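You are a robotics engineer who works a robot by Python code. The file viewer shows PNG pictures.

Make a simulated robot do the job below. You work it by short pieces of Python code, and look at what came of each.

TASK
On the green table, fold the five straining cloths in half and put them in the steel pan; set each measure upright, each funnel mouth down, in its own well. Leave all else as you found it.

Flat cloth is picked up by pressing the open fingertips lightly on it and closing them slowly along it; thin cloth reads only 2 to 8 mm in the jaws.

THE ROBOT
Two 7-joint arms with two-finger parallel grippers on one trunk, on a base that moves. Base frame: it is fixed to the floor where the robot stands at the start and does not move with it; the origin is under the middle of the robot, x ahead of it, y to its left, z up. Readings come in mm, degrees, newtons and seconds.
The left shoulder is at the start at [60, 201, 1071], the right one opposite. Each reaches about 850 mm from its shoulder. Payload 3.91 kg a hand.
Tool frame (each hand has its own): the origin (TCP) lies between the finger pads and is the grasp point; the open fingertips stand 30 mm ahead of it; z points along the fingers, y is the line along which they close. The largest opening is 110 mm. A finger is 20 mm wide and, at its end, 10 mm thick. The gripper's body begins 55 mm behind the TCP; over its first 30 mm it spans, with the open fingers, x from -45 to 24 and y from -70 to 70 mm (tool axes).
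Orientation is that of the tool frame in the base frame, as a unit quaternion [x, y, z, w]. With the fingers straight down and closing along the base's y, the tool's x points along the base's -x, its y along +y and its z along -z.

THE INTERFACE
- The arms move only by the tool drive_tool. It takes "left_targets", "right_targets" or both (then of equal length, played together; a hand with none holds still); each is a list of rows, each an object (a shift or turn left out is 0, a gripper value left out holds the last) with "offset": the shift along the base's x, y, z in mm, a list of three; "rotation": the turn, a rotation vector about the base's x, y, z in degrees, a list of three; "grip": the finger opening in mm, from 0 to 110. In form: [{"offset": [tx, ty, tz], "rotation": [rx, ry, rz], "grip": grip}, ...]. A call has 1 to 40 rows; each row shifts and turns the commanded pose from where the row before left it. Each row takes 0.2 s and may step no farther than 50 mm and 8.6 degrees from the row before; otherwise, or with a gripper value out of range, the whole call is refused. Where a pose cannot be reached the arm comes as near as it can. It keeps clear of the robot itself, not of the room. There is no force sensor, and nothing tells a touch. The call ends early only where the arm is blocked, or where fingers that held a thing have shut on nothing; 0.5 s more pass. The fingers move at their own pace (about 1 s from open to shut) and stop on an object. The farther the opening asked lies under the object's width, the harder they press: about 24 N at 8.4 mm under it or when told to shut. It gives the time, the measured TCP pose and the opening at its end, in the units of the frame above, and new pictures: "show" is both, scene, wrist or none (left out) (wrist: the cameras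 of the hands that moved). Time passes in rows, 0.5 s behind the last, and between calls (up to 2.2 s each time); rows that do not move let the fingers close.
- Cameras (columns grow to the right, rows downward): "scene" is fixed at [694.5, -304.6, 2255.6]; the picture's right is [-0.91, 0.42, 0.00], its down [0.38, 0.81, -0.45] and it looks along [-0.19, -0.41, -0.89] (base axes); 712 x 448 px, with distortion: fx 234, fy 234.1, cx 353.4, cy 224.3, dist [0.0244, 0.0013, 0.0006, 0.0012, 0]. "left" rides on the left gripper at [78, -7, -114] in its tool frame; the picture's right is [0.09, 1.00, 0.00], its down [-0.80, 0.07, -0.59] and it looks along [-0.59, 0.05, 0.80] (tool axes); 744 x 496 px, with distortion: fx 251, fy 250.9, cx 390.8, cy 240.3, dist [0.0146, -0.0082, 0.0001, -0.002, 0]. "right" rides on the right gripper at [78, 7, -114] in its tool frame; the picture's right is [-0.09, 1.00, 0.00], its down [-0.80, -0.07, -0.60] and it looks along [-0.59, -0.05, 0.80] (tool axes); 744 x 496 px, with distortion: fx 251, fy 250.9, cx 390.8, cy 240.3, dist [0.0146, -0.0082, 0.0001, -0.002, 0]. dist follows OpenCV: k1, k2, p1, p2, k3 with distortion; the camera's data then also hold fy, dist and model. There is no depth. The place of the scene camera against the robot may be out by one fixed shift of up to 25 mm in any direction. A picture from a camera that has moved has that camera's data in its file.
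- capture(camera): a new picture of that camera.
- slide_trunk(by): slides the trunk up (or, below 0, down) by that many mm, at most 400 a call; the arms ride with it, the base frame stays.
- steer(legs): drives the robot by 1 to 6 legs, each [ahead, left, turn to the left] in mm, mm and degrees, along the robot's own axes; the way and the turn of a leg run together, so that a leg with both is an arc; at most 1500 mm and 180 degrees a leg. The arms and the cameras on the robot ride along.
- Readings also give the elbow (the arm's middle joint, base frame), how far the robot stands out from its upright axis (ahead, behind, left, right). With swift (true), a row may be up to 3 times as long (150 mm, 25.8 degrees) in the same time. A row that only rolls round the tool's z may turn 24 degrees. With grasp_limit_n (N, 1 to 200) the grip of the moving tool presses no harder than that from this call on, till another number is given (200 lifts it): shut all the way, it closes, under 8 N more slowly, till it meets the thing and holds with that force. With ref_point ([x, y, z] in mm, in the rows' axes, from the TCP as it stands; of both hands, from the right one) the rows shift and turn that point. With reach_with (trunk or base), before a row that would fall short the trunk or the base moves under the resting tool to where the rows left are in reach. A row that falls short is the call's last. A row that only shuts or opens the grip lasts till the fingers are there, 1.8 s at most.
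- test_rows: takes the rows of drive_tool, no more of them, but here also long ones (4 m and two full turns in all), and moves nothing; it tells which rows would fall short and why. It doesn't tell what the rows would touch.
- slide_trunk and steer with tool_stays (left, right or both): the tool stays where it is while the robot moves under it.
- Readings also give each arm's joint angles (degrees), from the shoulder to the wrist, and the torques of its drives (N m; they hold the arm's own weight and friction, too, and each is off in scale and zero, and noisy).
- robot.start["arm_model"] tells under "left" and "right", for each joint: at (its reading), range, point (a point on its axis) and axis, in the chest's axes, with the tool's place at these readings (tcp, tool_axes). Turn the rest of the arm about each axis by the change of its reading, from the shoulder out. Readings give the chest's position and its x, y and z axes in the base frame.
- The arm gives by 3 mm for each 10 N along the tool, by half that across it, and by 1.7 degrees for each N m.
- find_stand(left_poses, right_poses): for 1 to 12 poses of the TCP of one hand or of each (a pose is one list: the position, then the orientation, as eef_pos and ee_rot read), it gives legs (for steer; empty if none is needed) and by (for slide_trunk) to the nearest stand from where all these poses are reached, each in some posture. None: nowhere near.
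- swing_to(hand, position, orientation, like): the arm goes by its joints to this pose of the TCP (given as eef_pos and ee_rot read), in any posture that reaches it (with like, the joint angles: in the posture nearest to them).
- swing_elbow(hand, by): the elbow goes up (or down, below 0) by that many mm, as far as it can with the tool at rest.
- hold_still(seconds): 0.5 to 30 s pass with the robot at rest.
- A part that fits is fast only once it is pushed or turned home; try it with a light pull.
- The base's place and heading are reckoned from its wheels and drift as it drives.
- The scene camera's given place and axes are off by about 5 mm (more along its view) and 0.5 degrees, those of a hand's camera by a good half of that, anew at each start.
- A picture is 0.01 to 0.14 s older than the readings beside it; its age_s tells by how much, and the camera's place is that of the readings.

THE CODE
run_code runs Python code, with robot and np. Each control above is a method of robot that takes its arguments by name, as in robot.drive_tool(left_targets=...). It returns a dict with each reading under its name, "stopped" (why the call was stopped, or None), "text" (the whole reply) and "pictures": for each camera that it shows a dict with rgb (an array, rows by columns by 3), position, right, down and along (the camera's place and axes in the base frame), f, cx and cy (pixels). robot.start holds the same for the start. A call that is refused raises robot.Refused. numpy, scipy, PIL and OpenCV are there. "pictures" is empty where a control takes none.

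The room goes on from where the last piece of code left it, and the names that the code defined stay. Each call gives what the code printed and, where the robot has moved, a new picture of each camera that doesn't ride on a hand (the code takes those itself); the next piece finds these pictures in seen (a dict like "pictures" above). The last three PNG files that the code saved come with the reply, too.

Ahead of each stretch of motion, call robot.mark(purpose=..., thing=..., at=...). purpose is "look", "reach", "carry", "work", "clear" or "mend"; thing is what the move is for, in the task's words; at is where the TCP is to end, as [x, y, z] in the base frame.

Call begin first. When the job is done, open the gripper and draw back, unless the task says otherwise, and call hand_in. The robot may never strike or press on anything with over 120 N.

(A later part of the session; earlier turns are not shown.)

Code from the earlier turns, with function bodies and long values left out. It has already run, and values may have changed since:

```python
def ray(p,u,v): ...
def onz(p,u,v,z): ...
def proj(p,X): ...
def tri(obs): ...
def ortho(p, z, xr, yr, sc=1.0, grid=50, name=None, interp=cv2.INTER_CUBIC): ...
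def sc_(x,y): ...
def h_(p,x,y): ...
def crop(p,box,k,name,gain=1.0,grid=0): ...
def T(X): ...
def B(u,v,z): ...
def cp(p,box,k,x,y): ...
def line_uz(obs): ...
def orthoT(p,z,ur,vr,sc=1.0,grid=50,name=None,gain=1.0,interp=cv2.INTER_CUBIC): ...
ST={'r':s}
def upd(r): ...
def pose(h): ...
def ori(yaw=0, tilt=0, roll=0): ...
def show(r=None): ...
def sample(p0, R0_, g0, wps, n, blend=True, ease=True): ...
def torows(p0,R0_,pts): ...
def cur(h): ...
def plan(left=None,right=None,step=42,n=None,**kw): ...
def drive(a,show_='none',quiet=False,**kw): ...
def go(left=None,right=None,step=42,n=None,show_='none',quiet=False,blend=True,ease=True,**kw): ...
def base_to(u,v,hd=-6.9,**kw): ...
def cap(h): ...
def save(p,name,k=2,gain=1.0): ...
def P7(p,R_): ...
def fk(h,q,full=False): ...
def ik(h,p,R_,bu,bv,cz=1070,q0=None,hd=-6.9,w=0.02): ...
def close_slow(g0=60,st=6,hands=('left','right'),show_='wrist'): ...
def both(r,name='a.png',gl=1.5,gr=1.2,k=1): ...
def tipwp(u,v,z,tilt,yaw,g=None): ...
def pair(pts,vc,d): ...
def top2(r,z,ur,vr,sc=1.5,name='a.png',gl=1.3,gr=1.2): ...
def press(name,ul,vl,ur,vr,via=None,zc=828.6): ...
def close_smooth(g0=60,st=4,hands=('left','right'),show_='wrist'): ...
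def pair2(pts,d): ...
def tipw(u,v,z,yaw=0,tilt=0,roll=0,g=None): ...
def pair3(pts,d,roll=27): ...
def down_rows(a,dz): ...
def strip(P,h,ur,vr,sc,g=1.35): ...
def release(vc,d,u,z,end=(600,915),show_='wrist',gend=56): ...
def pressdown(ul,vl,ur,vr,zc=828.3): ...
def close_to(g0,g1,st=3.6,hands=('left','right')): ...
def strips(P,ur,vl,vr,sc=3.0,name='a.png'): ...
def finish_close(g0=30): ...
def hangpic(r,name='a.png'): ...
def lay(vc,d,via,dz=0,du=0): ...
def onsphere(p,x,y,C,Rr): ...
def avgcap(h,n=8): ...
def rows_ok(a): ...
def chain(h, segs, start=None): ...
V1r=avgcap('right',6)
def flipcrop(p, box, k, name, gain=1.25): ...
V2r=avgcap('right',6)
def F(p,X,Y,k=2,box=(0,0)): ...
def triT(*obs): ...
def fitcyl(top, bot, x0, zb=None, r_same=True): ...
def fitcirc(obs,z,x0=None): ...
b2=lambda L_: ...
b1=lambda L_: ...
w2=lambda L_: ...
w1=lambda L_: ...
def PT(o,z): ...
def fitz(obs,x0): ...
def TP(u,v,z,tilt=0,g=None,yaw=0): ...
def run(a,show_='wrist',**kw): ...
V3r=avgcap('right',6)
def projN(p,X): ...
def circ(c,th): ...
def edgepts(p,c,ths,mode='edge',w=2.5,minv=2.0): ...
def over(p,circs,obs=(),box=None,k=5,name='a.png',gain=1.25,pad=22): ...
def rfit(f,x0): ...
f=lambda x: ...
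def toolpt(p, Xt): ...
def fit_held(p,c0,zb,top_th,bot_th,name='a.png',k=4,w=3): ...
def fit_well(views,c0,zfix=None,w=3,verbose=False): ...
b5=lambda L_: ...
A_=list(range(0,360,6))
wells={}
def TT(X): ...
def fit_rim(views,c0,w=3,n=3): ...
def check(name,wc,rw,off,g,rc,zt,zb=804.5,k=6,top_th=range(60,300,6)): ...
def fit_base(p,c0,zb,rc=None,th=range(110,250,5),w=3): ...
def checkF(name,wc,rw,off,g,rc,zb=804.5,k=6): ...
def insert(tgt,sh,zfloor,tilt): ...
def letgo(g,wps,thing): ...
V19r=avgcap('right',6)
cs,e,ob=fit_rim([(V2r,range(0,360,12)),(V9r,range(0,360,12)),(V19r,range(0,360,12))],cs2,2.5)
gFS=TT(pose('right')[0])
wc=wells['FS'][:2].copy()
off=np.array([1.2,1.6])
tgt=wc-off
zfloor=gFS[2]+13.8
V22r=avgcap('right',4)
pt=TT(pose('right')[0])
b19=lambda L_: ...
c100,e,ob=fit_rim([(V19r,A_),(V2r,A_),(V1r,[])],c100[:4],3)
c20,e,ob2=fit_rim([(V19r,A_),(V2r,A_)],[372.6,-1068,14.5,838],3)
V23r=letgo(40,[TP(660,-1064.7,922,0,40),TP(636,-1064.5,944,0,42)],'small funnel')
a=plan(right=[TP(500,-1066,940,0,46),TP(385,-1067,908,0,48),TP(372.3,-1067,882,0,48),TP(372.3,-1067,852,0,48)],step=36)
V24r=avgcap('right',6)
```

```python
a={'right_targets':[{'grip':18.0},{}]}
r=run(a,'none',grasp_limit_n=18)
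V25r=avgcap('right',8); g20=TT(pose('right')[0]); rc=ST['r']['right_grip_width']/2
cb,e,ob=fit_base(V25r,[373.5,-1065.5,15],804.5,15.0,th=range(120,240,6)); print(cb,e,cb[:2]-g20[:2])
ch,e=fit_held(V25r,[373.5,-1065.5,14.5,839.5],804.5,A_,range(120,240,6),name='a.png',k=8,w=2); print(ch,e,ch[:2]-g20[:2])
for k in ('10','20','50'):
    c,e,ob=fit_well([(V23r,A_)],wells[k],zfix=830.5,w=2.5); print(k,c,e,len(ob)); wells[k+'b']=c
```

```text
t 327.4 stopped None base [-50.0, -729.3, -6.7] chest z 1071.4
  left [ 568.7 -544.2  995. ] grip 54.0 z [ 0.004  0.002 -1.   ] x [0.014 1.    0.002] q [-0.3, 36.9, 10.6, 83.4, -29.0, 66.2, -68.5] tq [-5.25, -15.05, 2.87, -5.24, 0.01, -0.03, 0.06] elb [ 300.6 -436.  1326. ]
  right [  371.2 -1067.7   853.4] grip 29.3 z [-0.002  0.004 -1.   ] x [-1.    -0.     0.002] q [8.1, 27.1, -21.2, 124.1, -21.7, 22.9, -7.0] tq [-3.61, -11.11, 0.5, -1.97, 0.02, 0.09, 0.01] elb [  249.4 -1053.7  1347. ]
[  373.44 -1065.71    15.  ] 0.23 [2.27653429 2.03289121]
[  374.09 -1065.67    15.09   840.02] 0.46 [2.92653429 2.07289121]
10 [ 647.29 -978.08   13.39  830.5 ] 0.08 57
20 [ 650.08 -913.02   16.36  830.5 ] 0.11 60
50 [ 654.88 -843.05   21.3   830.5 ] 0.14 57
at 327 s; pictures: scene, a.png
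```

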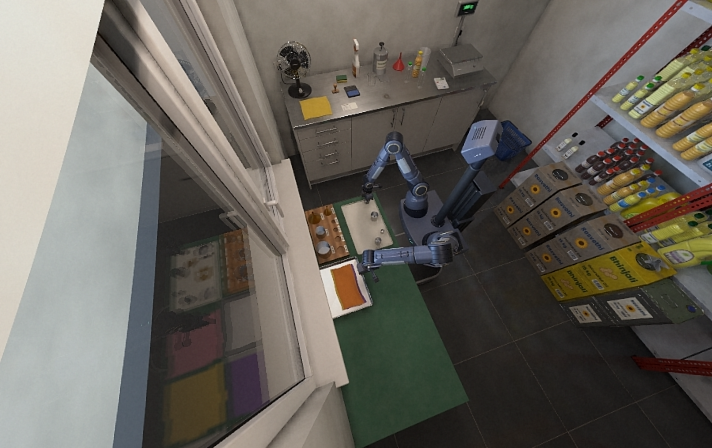

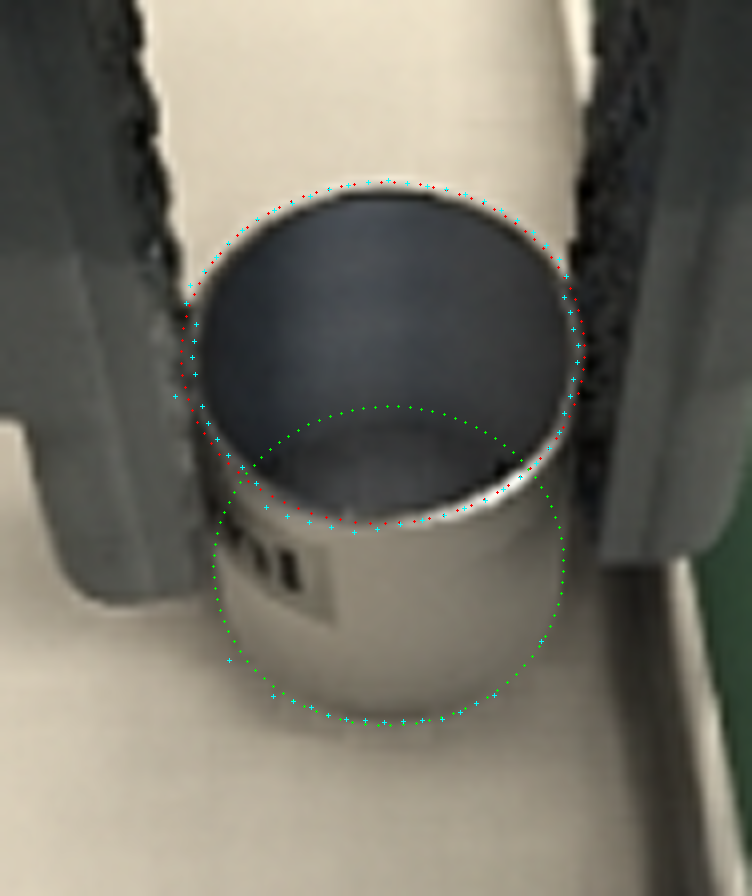

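```python
wc=wells['20b'][:2].copy(); off=np.array([2.2,1.8]); tgt=wc-off; zfloor=g20[2]+13.6; print(tgt,zfloor)
robot.mark(purpose='carry',thing='20 ml measure to its well',at=[float(x) for x in B(*tgt,zfloor)])
a=plan(right=[TP(375,-1065,886,0),TP(430,-1035,912,0),TP(622,-928,912,0),TP(*tgt,zfloor+18.5,0)],step=34)
r=run(a,'none')
def checkS(name,wc,rw,off,g,rc,zb=804.5,k=10):
    p=avgcap('right',10); pt=TT(pose('right')[0]); z=zb+pt[2]-g[2]
    c0=[pt[0]+off[0],pt[1]+off[1],rc,z]
    ob=edgepts(p,c0,range(125,236,5),'down',1.6,1.0)
    cb,e2=rfit(lambda x:[np.linalg.norm(PT(o,z)-x[:2])-rc for o in ob],c0[:2])
    ow=edgepts(p,[*wc,rw,830.5],range(120,241,5),'up',1.8,1.0)
    cw,e3=rfit(lambda x:[np.linalg.norm(PT(o,830.5)-x[:2])-rw for o in ow],wc)
    print('bottom',cb.round(2),round(e2,2),len(ob),'rel',(cb-pt[:2]).round(2),'z',round(z,1),'well',cw.round(2),round(e3,2),len(ow),'shift',(cw-cb).round(2))
    over(p,[[*cw,rw,830.5],[*cb,rc,z]],ob+ow,k=k,name=name)
    return p,cw-cb
V26r,sh=checkS('a.png',wc,16.36,off,g20,15.0)
```

```text
[ 647.88 -914.82] 867.0
t 330.3 stopped None base [-50.0, -729.3, -6.8] chest z 1071.4
  left [ 568.7 -543.8  995. ] grip 54.0 z [ 0.004  0.002 -1.   ] x [0.014 1.    0.002] q [-0.3, 36.7, 10.6, 83.6, -29.0, 66.1, -68.4] tq [-5.3, -14.86, 2.83, -5.27, 0.05, 0.01, 0.04] elb [ 300.6 -436.  1326. ]
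  right [ 647.4 -914.1  886.7] grip 29.3 z [-0.002  0.004 -1.   ] x [-1.    -0.     0.002] q [-8.2, 57.9, -11.5, 65.1, -11.9, 58.9, 8.2] tq [-6.65, -19.09, 0.62, -5.42, -0.05, -0.05, 0.06] elb [ 380.3 -953.2 1255. ]
bottom [ 650.03 -912.4 ] 0.09 23 rel [2.62 1.74] z 837.8 well [ 650.35 -912.91] 0.07 25 shift [ 0.32 -0.51]
at 330 s; pictures: scene, a.png
```

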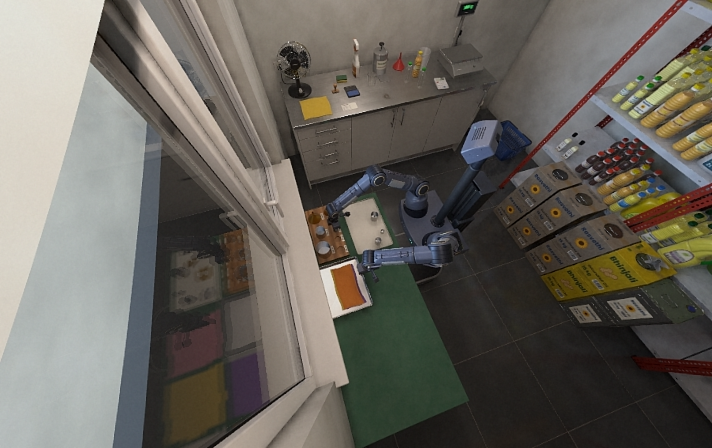

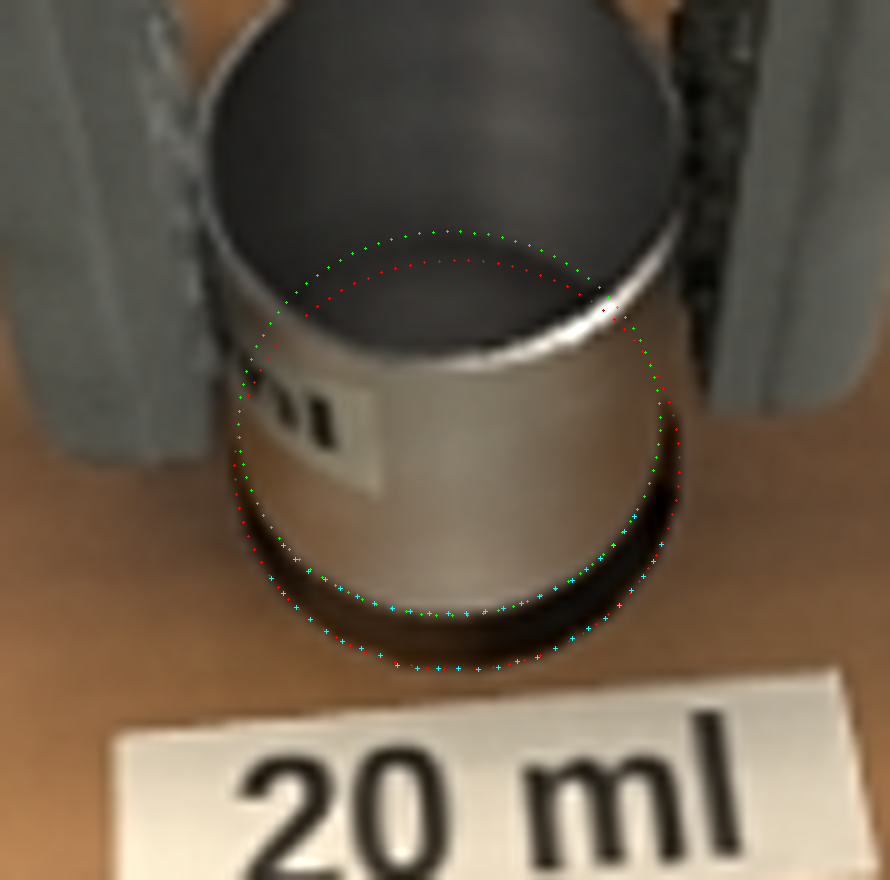

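```python
r=insert(tgt,sh,zfloor,0)
V27r=avgcap('right',4); pt=TT(pose('right')[0])
over(V27r,[[*wc,16.36,830.5],[pt[0]+2.5,pt[1]+1.75,14.5,840+pt[2]-g20[2]]],k=6,name='a.png',pad=30)
flipcrop(V19r,(0,300,220,496),5,'b.png')
c10=np.array([357,-799,11.5,833.])
print(np.array([743,495])-projN(V19r,B(357,-799,833)), np.array([743,495])-projN(V24r,B(357,-799,833)),np.array([743,495])-projN(V2r,B(357,-799,833)))
```

```text
t 331.6 stopped None base [-50.0, -729.3, -6.7] chest z 1071.4
  left [ 568.7 -543.7  994.9] grip 54.0 z [ 0.004  0.002 -1.   ] x [0.014 1.    0.002] q [-0.3, 36.8, 10.6, 83.5, -29.0, 66.1, -68.5] tq [-5.29, -15.08, 2.8, -5.29, 0.04, -0.01, 0.05] elb [ 300.6 -436.  1326. ]
  right [ 647.5 -914.5  868.3] grip 29.3 z [-0.004  0.002 -1.   ] x [-1.    -0.     0.004] q [-7.6, 59.6, -11.5, 65.2, -12.0, 56.9, 8.2] tq [-7.11, -19.67, 0.58, -5.2, 0.01, -0.05, 0.1] elb [ 386.2 -952.5 1245. ]
want [ 647.7 -914.7] 867.0
[[ 35.9500407  417.65763946]] [[-105.67860994  334.41909054]] [[388.09675795 535.2323074 ]]
at 332 s; pictures: scene, a.png, b.png
```

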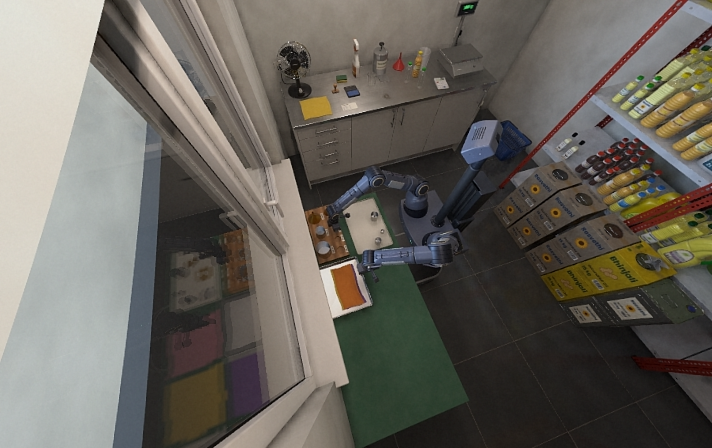

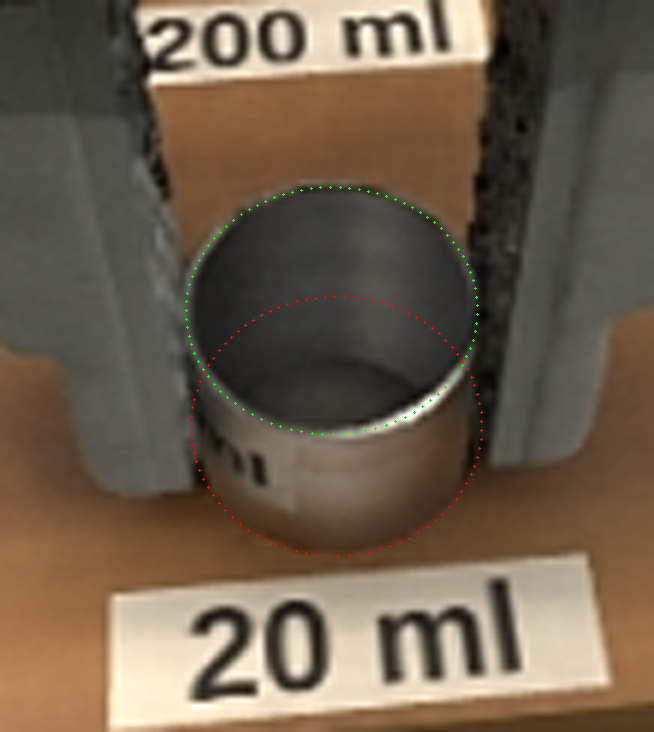

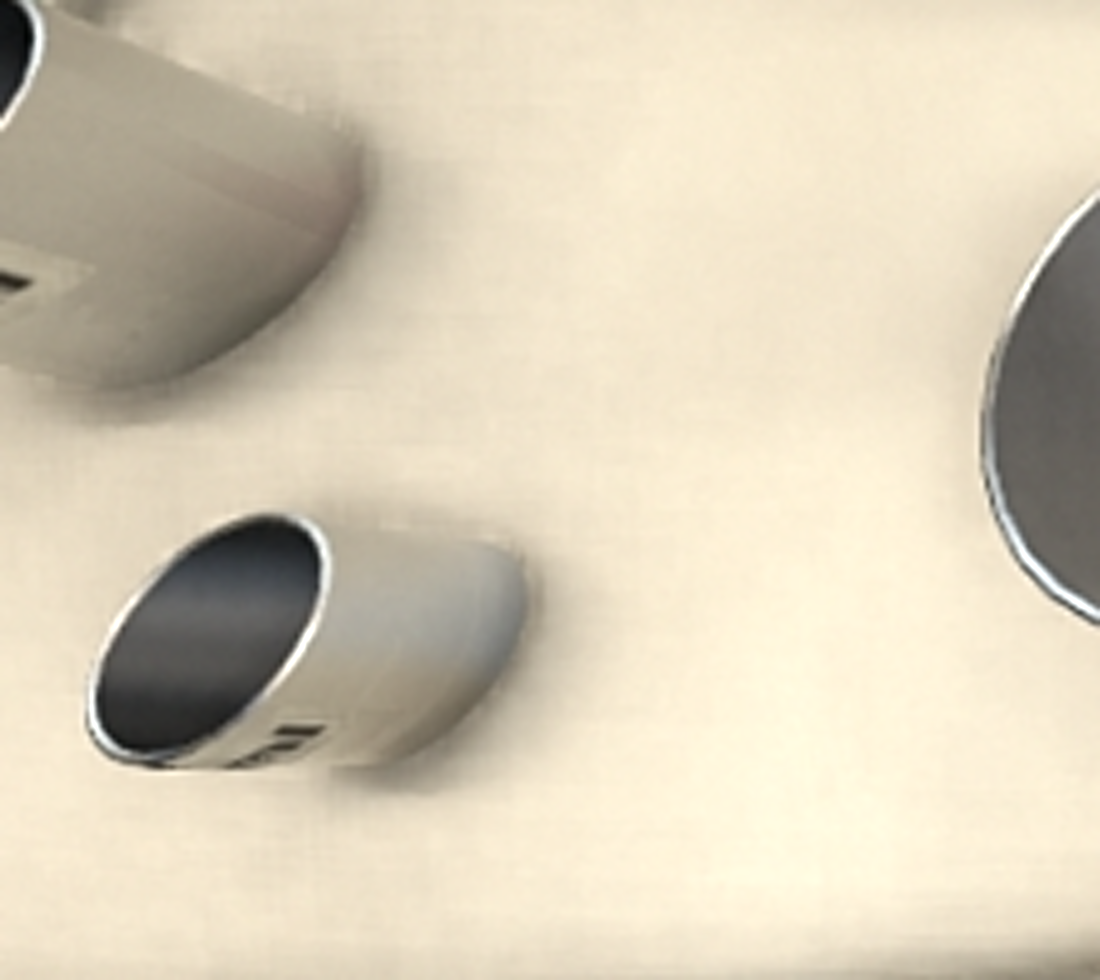

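```python
bb=lambda L_:[F(V19r,x,y,5,(0,300)) for x,y in L_]
c10=fitcyl(bb([(92,705),(150,590),(270,514),(327,565),(290,660),(200,740),(140,757)]),bb([(527,600),(505,660),(440,735),(390,762)]),[357,-799,11.5,833,804],zb=804.5)[0][:4]; print(c10)
assert abs(c10[0]-355)<10 and abs(c10[1]+802)<12
V28r=letgo(44,[TP(647,-914.6,886,0,44),TP(628,-910,906,0,44)],'20 ml measure')
flipcrop(V28r,(100,200,600,440),3,'b.png')
robot.mark(purpose='reach',thing='10 ml measure',at=[float(x) for x in B(c10[0]-1.5,c10[1]-1.8,850)])
a=plan(right=[TP(500,-862,925,0,44),TP(378,-812,915,0,44),TP(c10[0]-0.5,c10[1]-1.8,880,0,44)],step=36)
r=run(a,'none')
if r:
    V29r=avgcap('right',8)
    flipcrop(V29r,(100,200,600,440),3,'a.png')
```

```text
[ 352.4 -805.4   11.3  833.5]
t 335.8 stopped None base [-50.0, -729.3, -6.8] chest z 1071.4
  left [ 568.8 -543.5  994.8] grip 54.0 z [ 0.004  0.002 -1.   ] x [0.014 1.    0.002] q [-0.3, 36.9, 10.6, 83.3, -29.0, 66.2, -68.5] tq [-5.37, -15.4, 2.89, -5.01, 0.02, -0.08, 0.07] elb [ 300.6 -436.  1326. ]
  right [ 351.2 -806.4  881.1] grip 44.1 z [ 0.  0. -1.] x [-1. -0.  0.] q [-40.7, 37.4, -17.3, 129.1, -18.4, 24.8, 43.3] tq [-2.71, -10.26, 0.57, -2.34, 0.12, 0.11, -0.01] elb [ 252.6 -897.1 1370. ]
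at 336 s; pictures: scene, b.png, a.png
```

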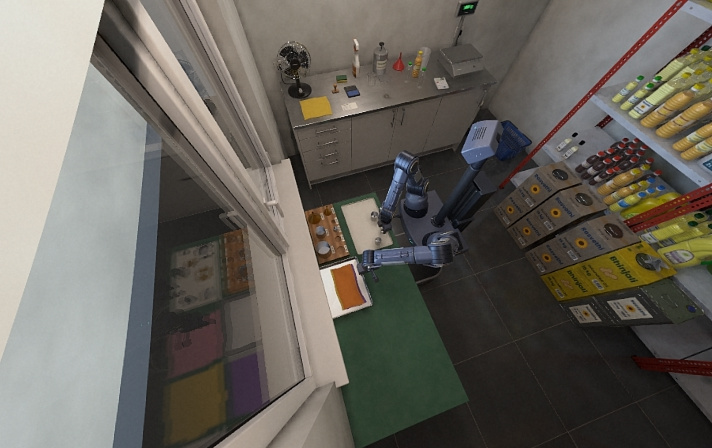

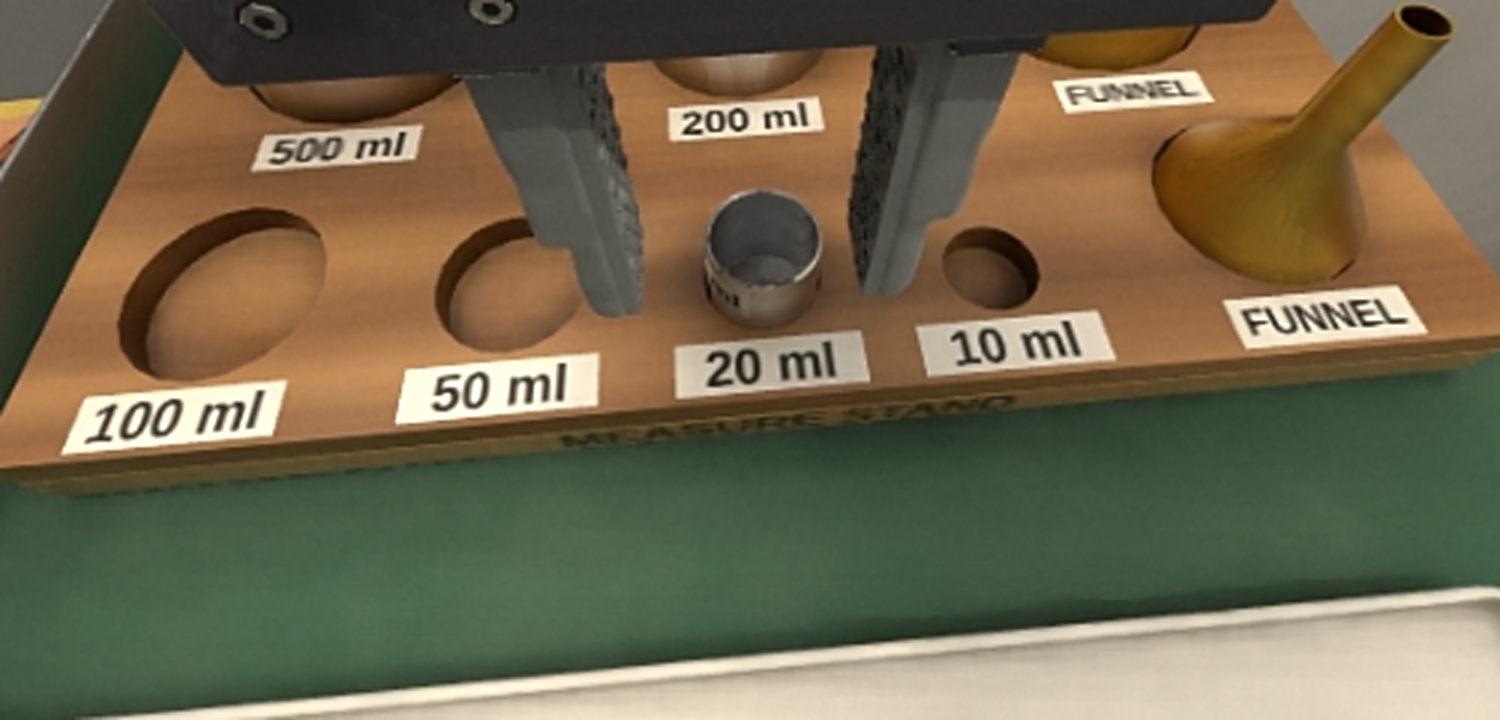

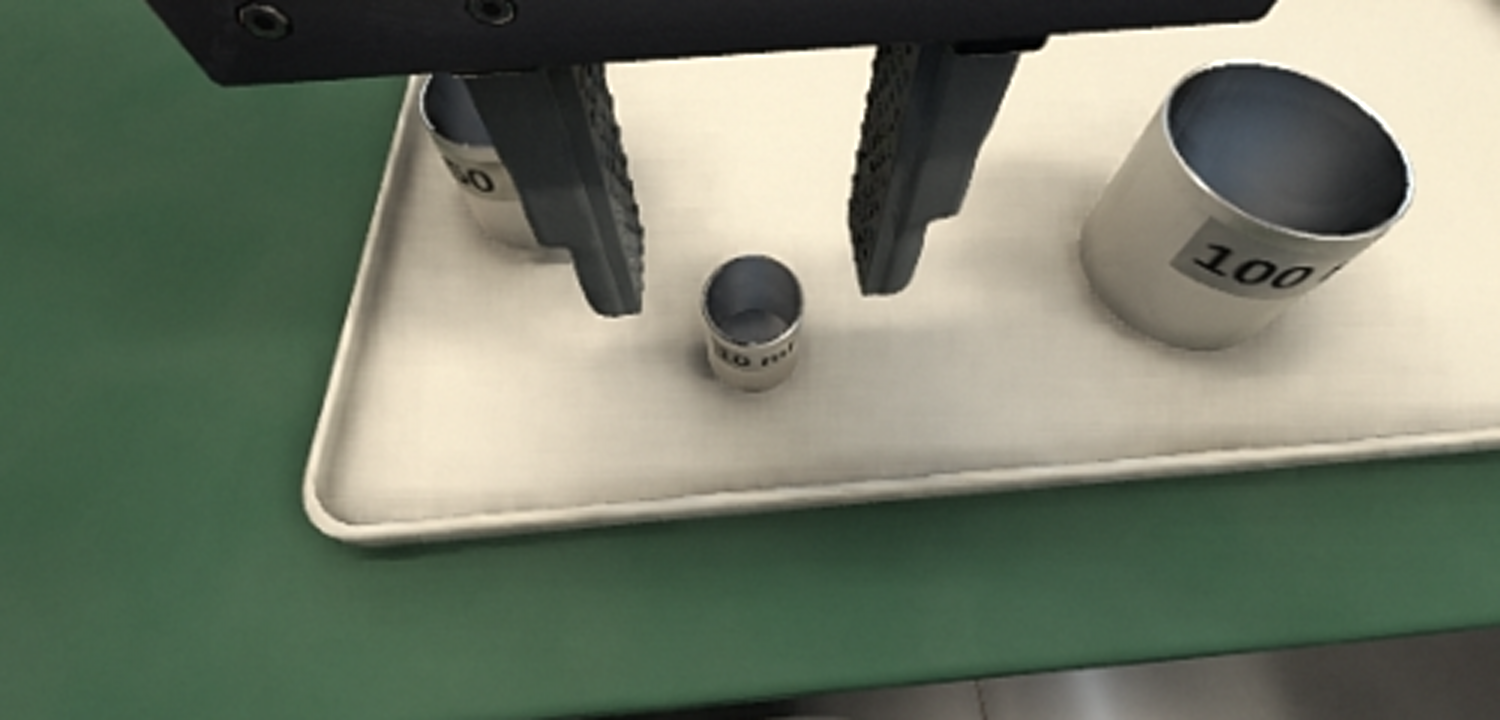

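```python
c10,e,ob=fit_rim([(V29r,A_),(V19r,A_)],c10,3); print(c10,e)
print(fit_base(V29r,[*c10[:2],12],804.5,12.0,th=range(125,235,6))[:2])
pt=TT(pose('right')[0]); cm=TT(cur('right')[0]); err=pt-cm; print(err)
a=plan(right=[TP(c10[0]-1.2-err[0]*0.7,c10[1]-1.75-err[1]*0.7,849.6-err[2],0,40)],n=3)
a['right_targets']+=[{'grip':12.0},{}]
r=run(a,'none',grasp_limit_n=16)
V30r=avgcap('right',8); g10=TT(pose('right')[0])
cb,e,ob=fit_base(V30r,[*c10[:2],12],804.5,12.0,th=range(125,235,6)); print(cb,e,cb[:2]-g10[:2])
over(V30r,[[*cb,804.5],c10],ob,k=9,name='a.png',pad=25)
```

```text
[ 353.29 -805.47   12.17  833.45] 0.48
(array([ 352.99, -805.51,   12.  ]), 0.16)
[-0.67236633  0.75501713  1.101     ]
t 338.8 stopped None base [-50.0, -729.3, -6.7] chest z 1071.4
  left [ 568.7 -543.4  994.9] grip 54.0 z [ 0.004  0.002 -1.   ] x [0.014 1.    0.002] q [-0.3, 36.9, 10.6, 83.4, -29.0, 66.2, -68.5] tq [-5.37, -14.94, 2.84, -5.28, 0.01, -0.04, 0.06] elb [ 300.6 -436.  1326. ]
  right [ 351.3 -807.3  849.7] grip 23.2 z [ 0.002 -0.004 -1.   ] x [-1.    -0.    -0.002] q [-39.8, 43.9, -18.3, 129.1, -18.9, 18.1, 43.8] tq [-2.57, -10.26, 0.06, -1.83, -0.06, 0.11, 0.02] elb [ 277.9 -872.9 1352. ]
[ 353.05 -805.8    12.  ] 0.25 [1.71425038 1.53891337]
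at 339 s; pictures: scene, a.png
```

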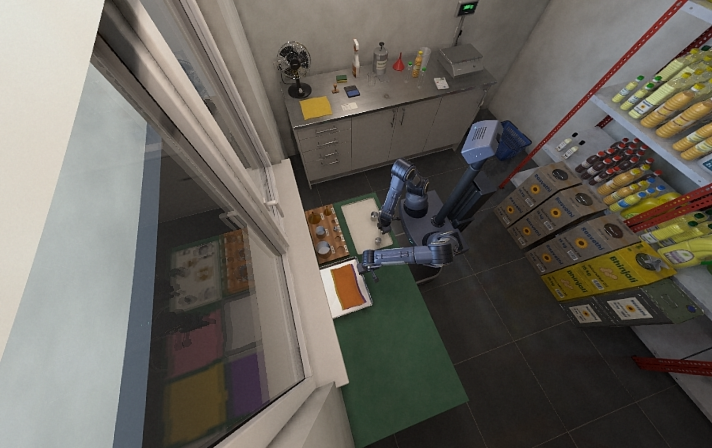

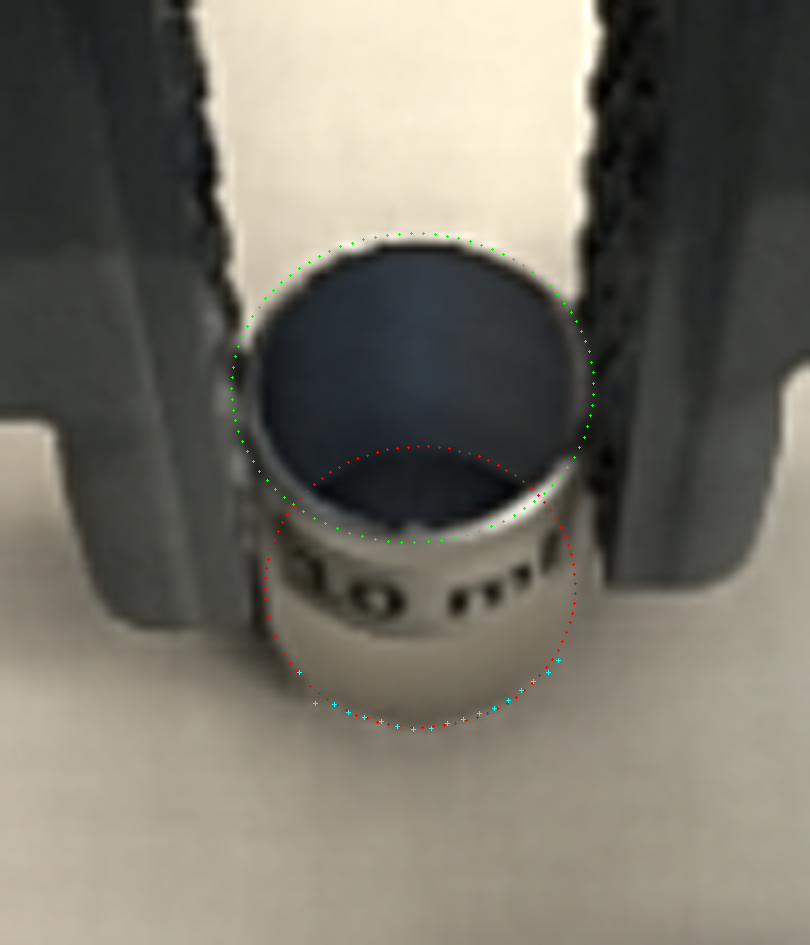

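```python
wc=wells['10b'][:2]+np.array([0.25,0.05]); off=np.array([1.9,1.7]); tgt=wc-off; zfloor=g10[2]+14.0; print(tgt,zfloor)
robot.mark(purpose='carry',thing='10 ml measure to its well',at=[float(x) for x in B(*tgt,zfloor)])
a=plan(right=[TP(355,-809,884,0),TP(410,-842,912,0),TP(615,-970,912,0),TP(tgt[0]+0.4,tgt[1],zfloor+17,0)],step=34)
r=run(a,'none')
V31r,sh=checkS('a.png',wc,13.39,off,g10,12.0)
```

```text
[ 645.64 -979.73] 863.7
t 341.9 stopped None base [-50.0, -729.3, -6.8] chest z 1071.4
  left [ 568.6 -544.   995. ] grip 54.0 z [ 0.004  0.002 -1.   ] x [0.014 1.    0.002] q [-0.3, 36.7, 10.7, 83.6, -29.0, 66.1, -68.4] tq [-5.18, -14.93, 2.82, -5.36, 0.03, 0.02, 0.04] elb [ 300.6 -436.  1326. ]
  right [ 645.9 -980.   881.4] grip 23.2 z [ 0.    -0.002 -1.   ] x [-1. -0. -0.] q [-1.8, 56.0, -11.6, 65.1, -12.4, 58.2, 1.7] tq [-7.13, -19.52, 0.63, -5.13, -0.08, -0.05, 0.13] elb [ 377.3 -986.8 1252. ]
bottom [ 647.6  -978.47] 0.1 23 rel [1.69 1.53] z 836.2 well [ 647.55 -977.91] 0.05 25 shift [-0.05  0.56]
at 342 s; pictures: scene, a.png
```

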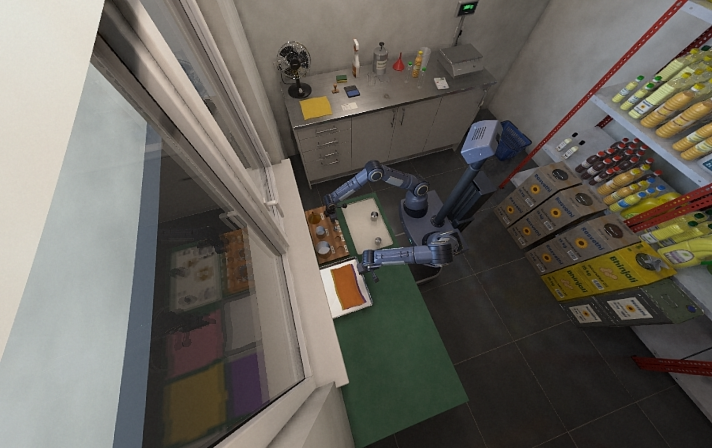

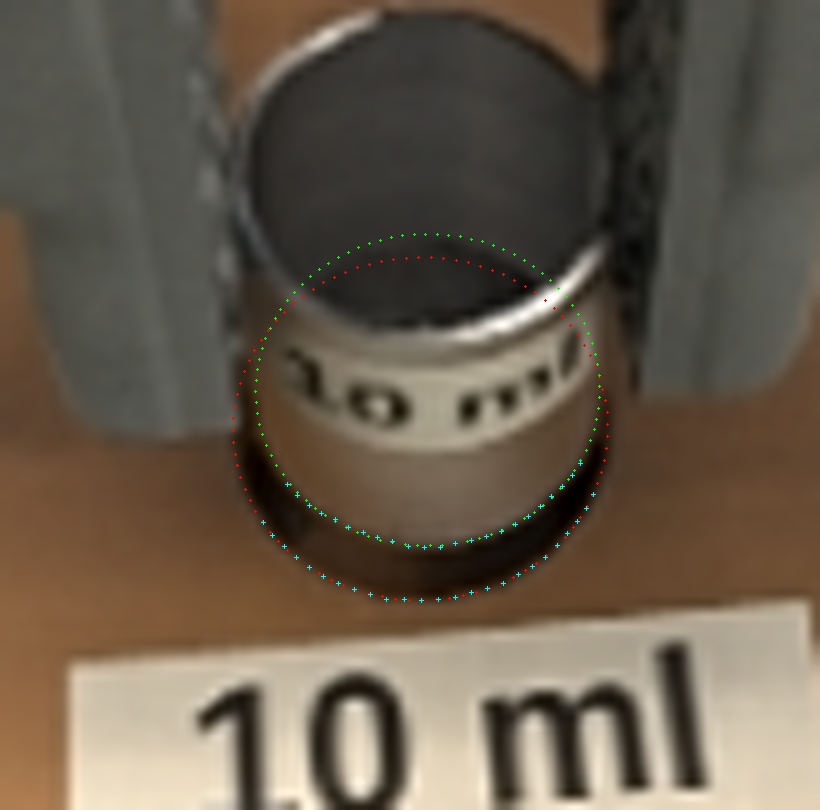

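```python
def insert2(sh,zfloor,tilt=0):
    pt=TT(pose('right')[0]); cm=TT(cur('right')[0]); want=pt[:2]+sh; cmd=want-0.7*(pt-cm)[:2]; zc=zfloor-(pt-cm)[2]
    a={'right_targets':chain('right',[([TP(*cmd,cm[2]-2.5,tilt)],1,False),([TP(*cmd,zc,tilt)],4,True)])}
    r=run(a,'none'); print('want',want.round(1),round(zfloor,1)); return r
r=insert2(sh,zfloor)
V32r=avgcap('right',4); pt=TT(pose('right')[0])
over(V32r,[[*wc,13.39,830.5],[pt[0]+1.8,pt[1]+1.6,11.6,833.5+pt[2]-g10[2]]],k=7,name='a.png',pad=30)
c100,e,ob=fit_rim([(V19r,A_),(V29r,A_),(V30r,range(60,300,6))],c100,2.5); print(c100,e)
for k in ('100','50'):
    c,e,ob=fit_well([(V28r,A_ if k=='100' else range(10,230,6))],wells[k],zfix=830.5,w=2.5); print(k,c,e,len(ob)); wells[k+'c']=c
```

```text
t 343.3 stopped None base [-50.0, -729.3, -6.7] chest z 1071.4
  left [ 568.8 -543.9  995. ] grip 54.0 z [ 0.004  0.002 -1.   ] x [0.014 1.    0.002] q [-0.3, 36.8, 10.6, 83.5, -29.0, 66.1, -68.5] tq [-5.34, -14.99, 2.87, -5.34, 0.03, -0.02, 0.06] elb [ 300.6 -436.  1326. ]
  right [ 646.4 -979.6  863.9] grip 23.2 z [ 0.    -0.004 -1.   ] x [-1. -0. -0.] q [-1.2, 57.8, -11.6, 65.0, -12.4, 56.4, 1.8] tq [-6.69, -18.57, 0.82, -5.21, 0.03, -0.06, 0.09] elb [ 383.4 -987.1 1243. ]
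want [ 645.9 -979.4] 863.7
[ 367.6  -925.72   25.09  861.57] 0.29
100 [ 659.98 -763.1    26.79  830.5 ] 0.19 55
50 [ 655.2  -842.95   21.27  830.5 ] 0.07 35
at 343 s; pictures: scene, a.png
```

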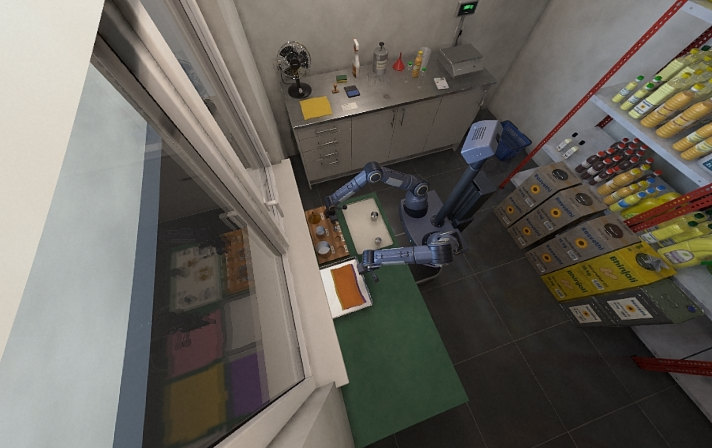

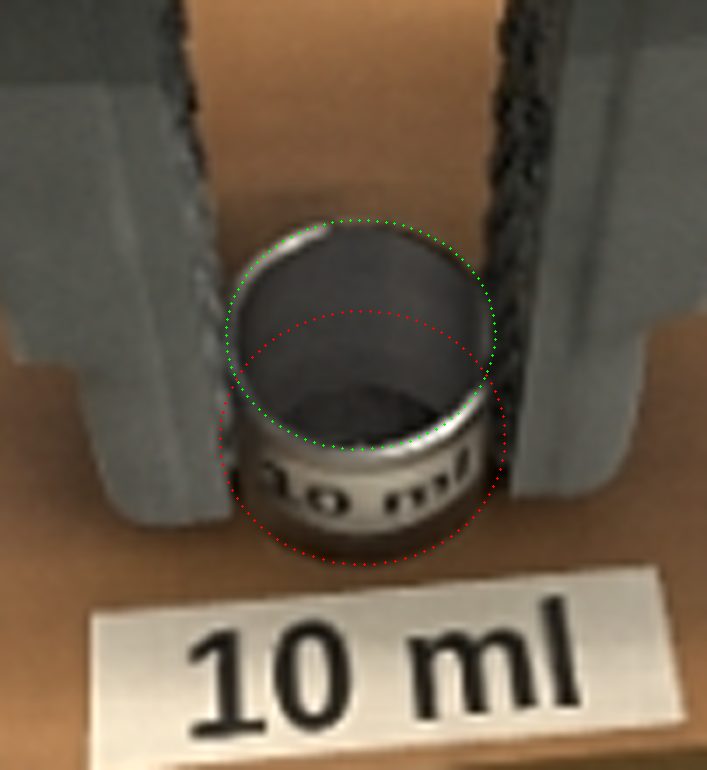

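```python
V33r=letgo(38,[TP(645.5,-979.7,882,0,38),TP(626,-977,902,0,40)],'10 ml measure')
flipcrop(V33r,(100,200,600,440),3,'b.png')
robot.mark(purpose='reach',thing='100 ml measure',at=[float(x) for x in B(366.5,-927.4,856)])
a=plan(right=[TP(500,-952,930,0,60),TP(384,-930,928,0,72),TP(367.2,-927.4,898,0,72),TP(367.2,-927.4,855.5,0,70)],step=36)
r=run(a,'none')
if r:
    V34r=avgcap('right',6)
    c,e=fit_held(V34r,c100,804.5,range(40,320,6),range(120,240,6),name='a.png',k=5); print(c,e)
```

```text
t 348.0 stopped None base [-50.1, -729.3, -6.8] chest z 1071.4
  left [ 568.7 -543.8  995. ] grip 54.0 z [ 0.004  0.002 -1.   ] x [0.014 1.    0.002] q [-0.3, 36.9, 10.6, 83.4, -29.0, 66.2, -68.5] tq [-5.17, -14.43, 2.89, -5.53, 0.06, 0.03, 0.04] elb [ 300.6 -436.  1326. ]
  right [ 367.4 -927.6  856.4] grip 69.2 z [-0.004  0.002 -1.   ] x [-1.    -0.     0.004] q [-18.4, 33.3, -21.4, 131.4, -26.3, 19.1, 25.2] tq [-2.96, -9.58, 0.13, -1.52, 0.02, 0.04, -0.04] elb [ 273.8 -972.2 1357. ]
[ 368.15 -925.52   25.85  861.06] 0.38
at 348 s; pictures: scene, b.png, a.png
```

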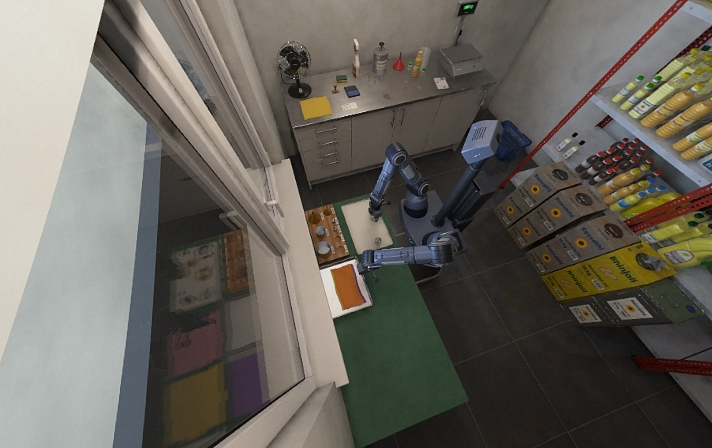

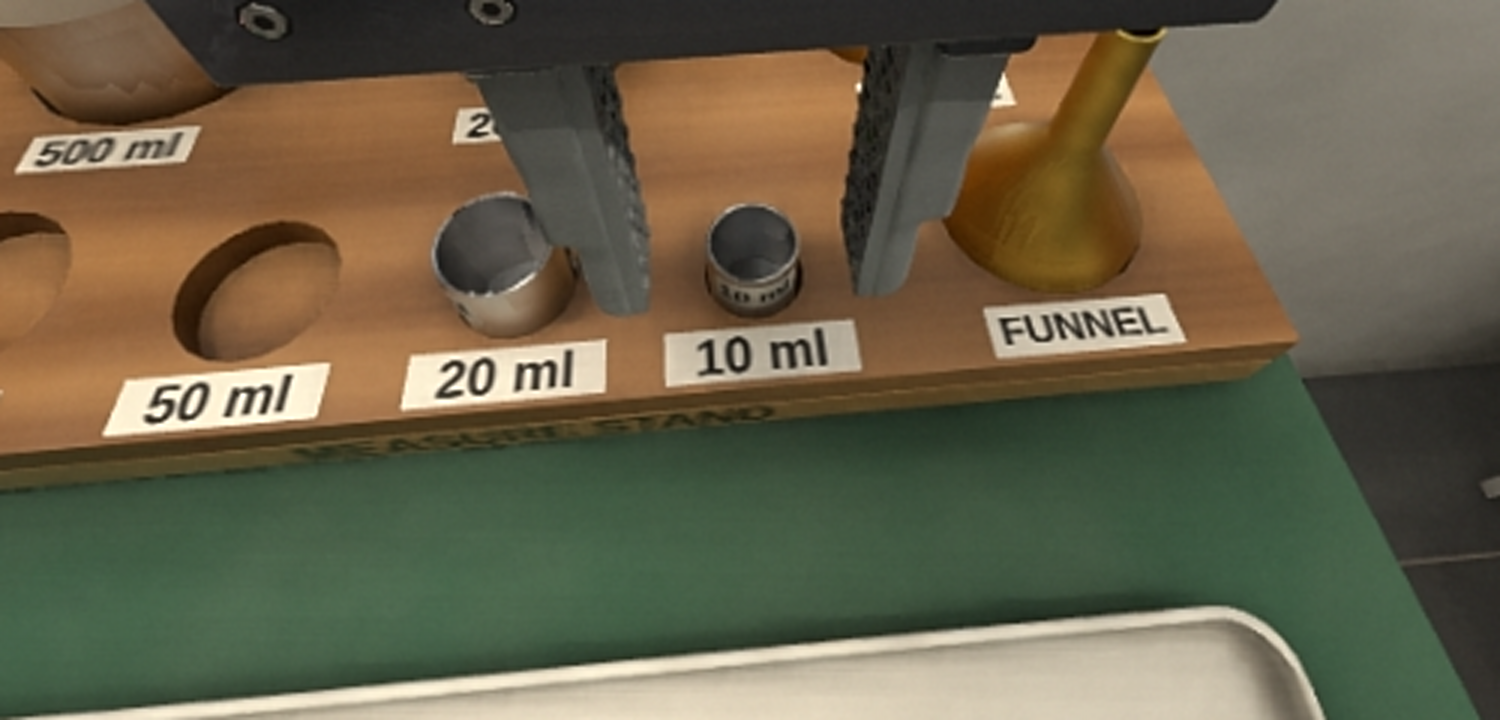

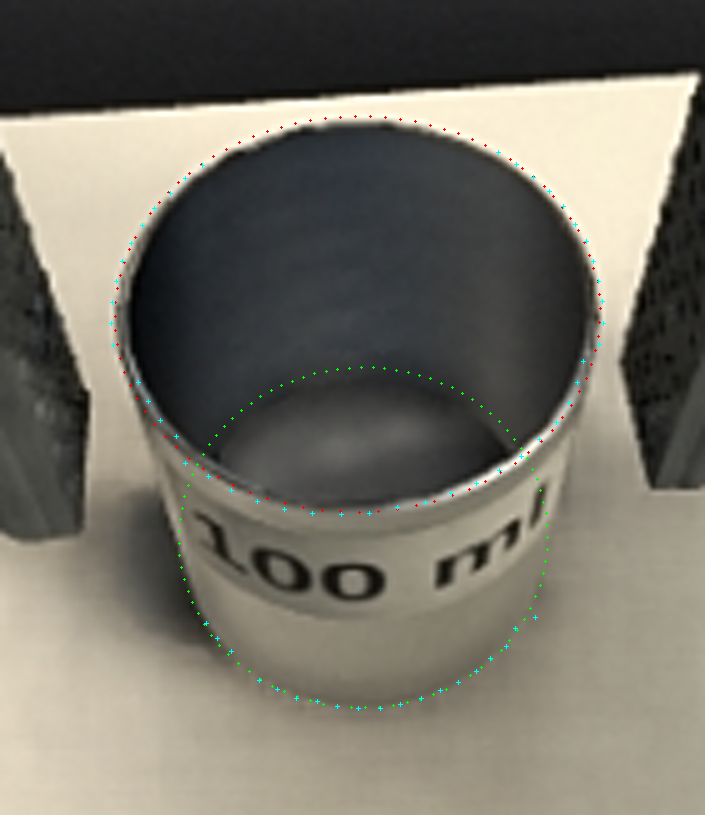

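```python
r=run({'right_targets':[{'grip':38.0},{}]},'none',grasp_limit_n=20)
V35r=avgcap('right',8); g100=TT(pose('right')[0]); gw=ST['r']['right_grip_width']
assert 48<gw<53
cb,e,ob=fit_base(V35r,[367.6,-925.6,25.5],804.5,25.5,th=range(125,235,6)); off=cb[:2]-g100[:2]; print(cb,e,off)
wc=np.array([660.1,-763.0]); tgt=wc-off; zfloor=g100[2]+14.0; print(tgt,zfloor)
robot.mark(purpose='carry',thing='100 ml measure to its well',at=[float(x) for x in B(*tgt,zfloor)])
a=plan(right=[TP(371,-925,890,0),TP(425,-893,917,0),TP(630,-778,917,0),TP(tgt[0]+0.3,tgt[1],zfloor+17.5,0)],step=34)
r=run(a,'none')
V36r,sh=checkS('a.png',wc,26.85,off,g100,25.5,k=8)
```

```text
t 349.3 stopped None base [-50.0, -729.3, -6.7] chest z 1071.3
  left [ 568.8 -543.8  994.8] grip 54.0 z [ 0.004  0.002 -1.   ] x [0.014 1.    0.002] q [-0.3, 36.9, 10.6, 83.4, -29.0, 66.2, -68.5] tq [-5.37, -15.23, 2.82, -5.27, 0.03, 0.01, 0.06] elb [ 300.6 -436.  1326. ]
  right [ 366.9 -927.8  856.6] grip 50.5 z [-0.002 -0.    -1.   ] x [-1.    -0.     0.002] q [-18.7, 33.3, -21.7, 131.5, -26.4, 19.0, 25.4] tq [-3.17, -9.67, 0.72, -1.34, 0.09, 0.05, 0.0] elb [ 272.7 -971.3 1357. ]
[ 367.24 -925.98   25.5 ] 0.18 [0.31486712 1.85879357]
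[ 659.78513288 -764.85879357] 870.6
t 352.4 stopped None base [-50.0, -729.3, -6.7] chest z 1071.4
  left [ 568.7 -543.4  994.9] grip 54.0 z [ 0.004  0.002 -1.   ] x [0.014 1.    0.002] q [-0.3, 36.7, 10.6, 83.6, -29.0, 66.1, -68.4] tq [-5.27, -14.88, 2.91, -5.38, 0.05, 0.0, 0.04] elb [ 299.6 -436.2 1327. ]
  right [ 660.1 -764.1  888.4] grip 50.5 z [-0.002 -0.002 -1.   ] x [-1.     0.002  0.002] q [-20.0, 68.8, -8.8, 51.9, -12.1, 65.8, 22.0] tq [-7.45, -21.19, 0.55, -5.9, -0.06, -0.04, 0.08] elb [ 393.5 -871.  1223. ]
bottom [ 660.59 -762.59] 0.09 23 rel [0.51 1.55] z 836.3 well [ 660.21 -763.03] 0.1 25 shift [-0.38 -0.45]
at 352 s; pictures: scene, a.png
```

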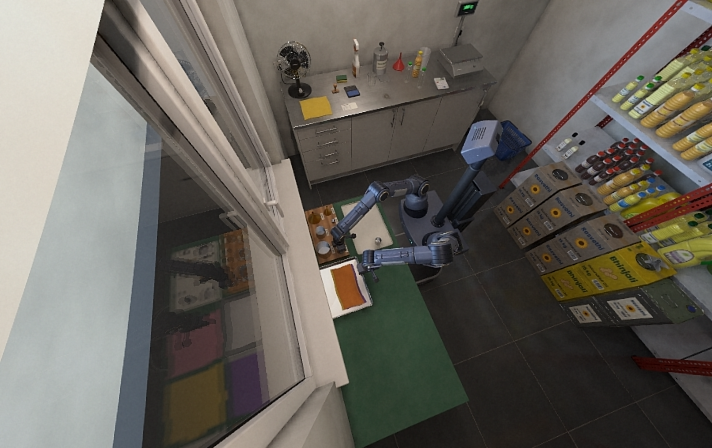

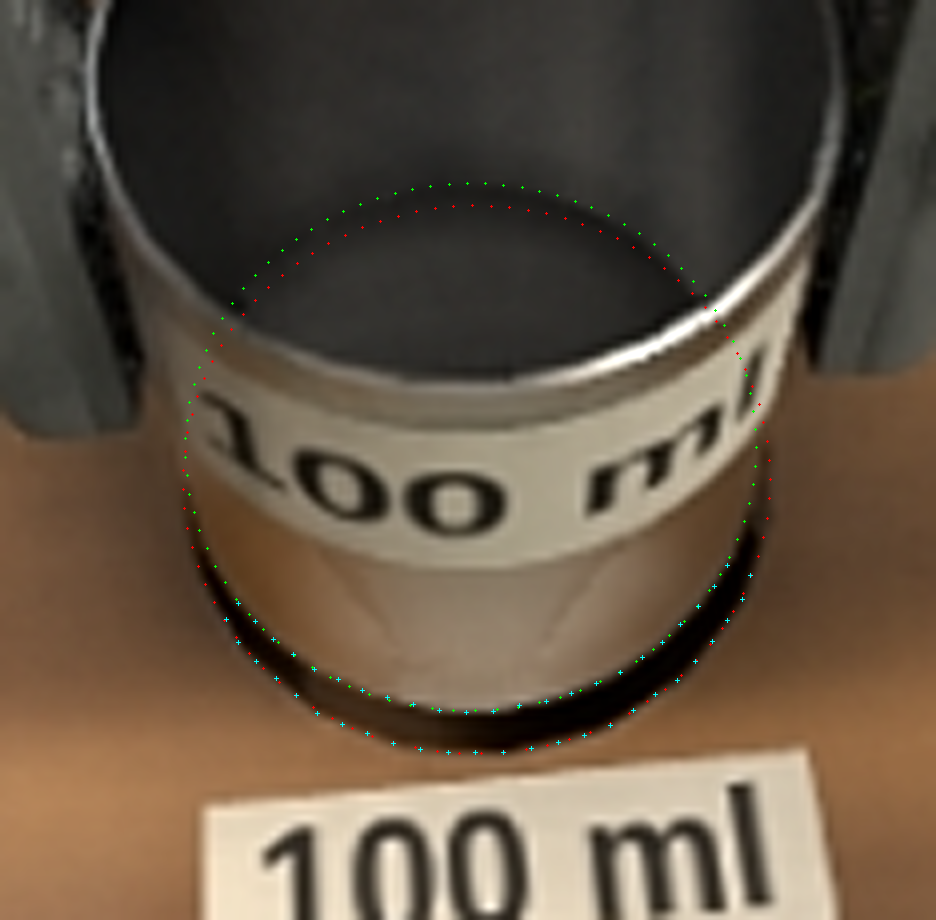

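```python
r=insert2(sh,zfloor)
V37r=avgcap('right',4); pt=TT(pose('right')[0])
over(V37r,[[*wc,26.85,830.5],[pt[0]+0.5,pt[1]+1.6,25.1,861.4+pt[2]-g100[2]]],k=5,name='a.png',pad=30)
c50,e,ob=fit_rim([(V2r,A_),(V29r,range(80,190,6)),(V3r,range(-50,50,6))],[407.3,-746.3,20,851],3); print(c50,e)
over(V2r,[c50,[*c50[:2],20.3,804.5]],ob,k=8,name='b.png')
```

```text
t 353.6 stopped None base [-50.0, -729.3, -6.7] chest z 1071.4
  left [ 568.8 -543.4  994.8] grip 54.0 z [ 0.004  0.002 -1.   ] x [0.014 1.    0.002] q [-0.3, 36.8, 10.7, 83.6, -29.0, 66.1, -68.4] tq [-5.32, -15.08, 2.79, -5.2, 0.0, -0.02, 0.05] elb [ 300.6 -436.  1326. ]
  right [ 660.5 -765.   870.7] grip 50.5 z [-0.002 -0.002 -1.   ] x [-1.    -0.     0.002] q [-19.4, 70.4, -8.9, 52.0, -12.2, 64.0, 22.0] tq [-7.12, -21.13, 0.6, -5.7, 0.04, -0.07, 0.05] elb [ 397.3 -869.6 1214. ]
want [ 659.7 -764.6] 870.6
[ 407.77 -745.35   18.77  851.73] 0.42
at 354 s; pictures: scene, a.png, b.png
```

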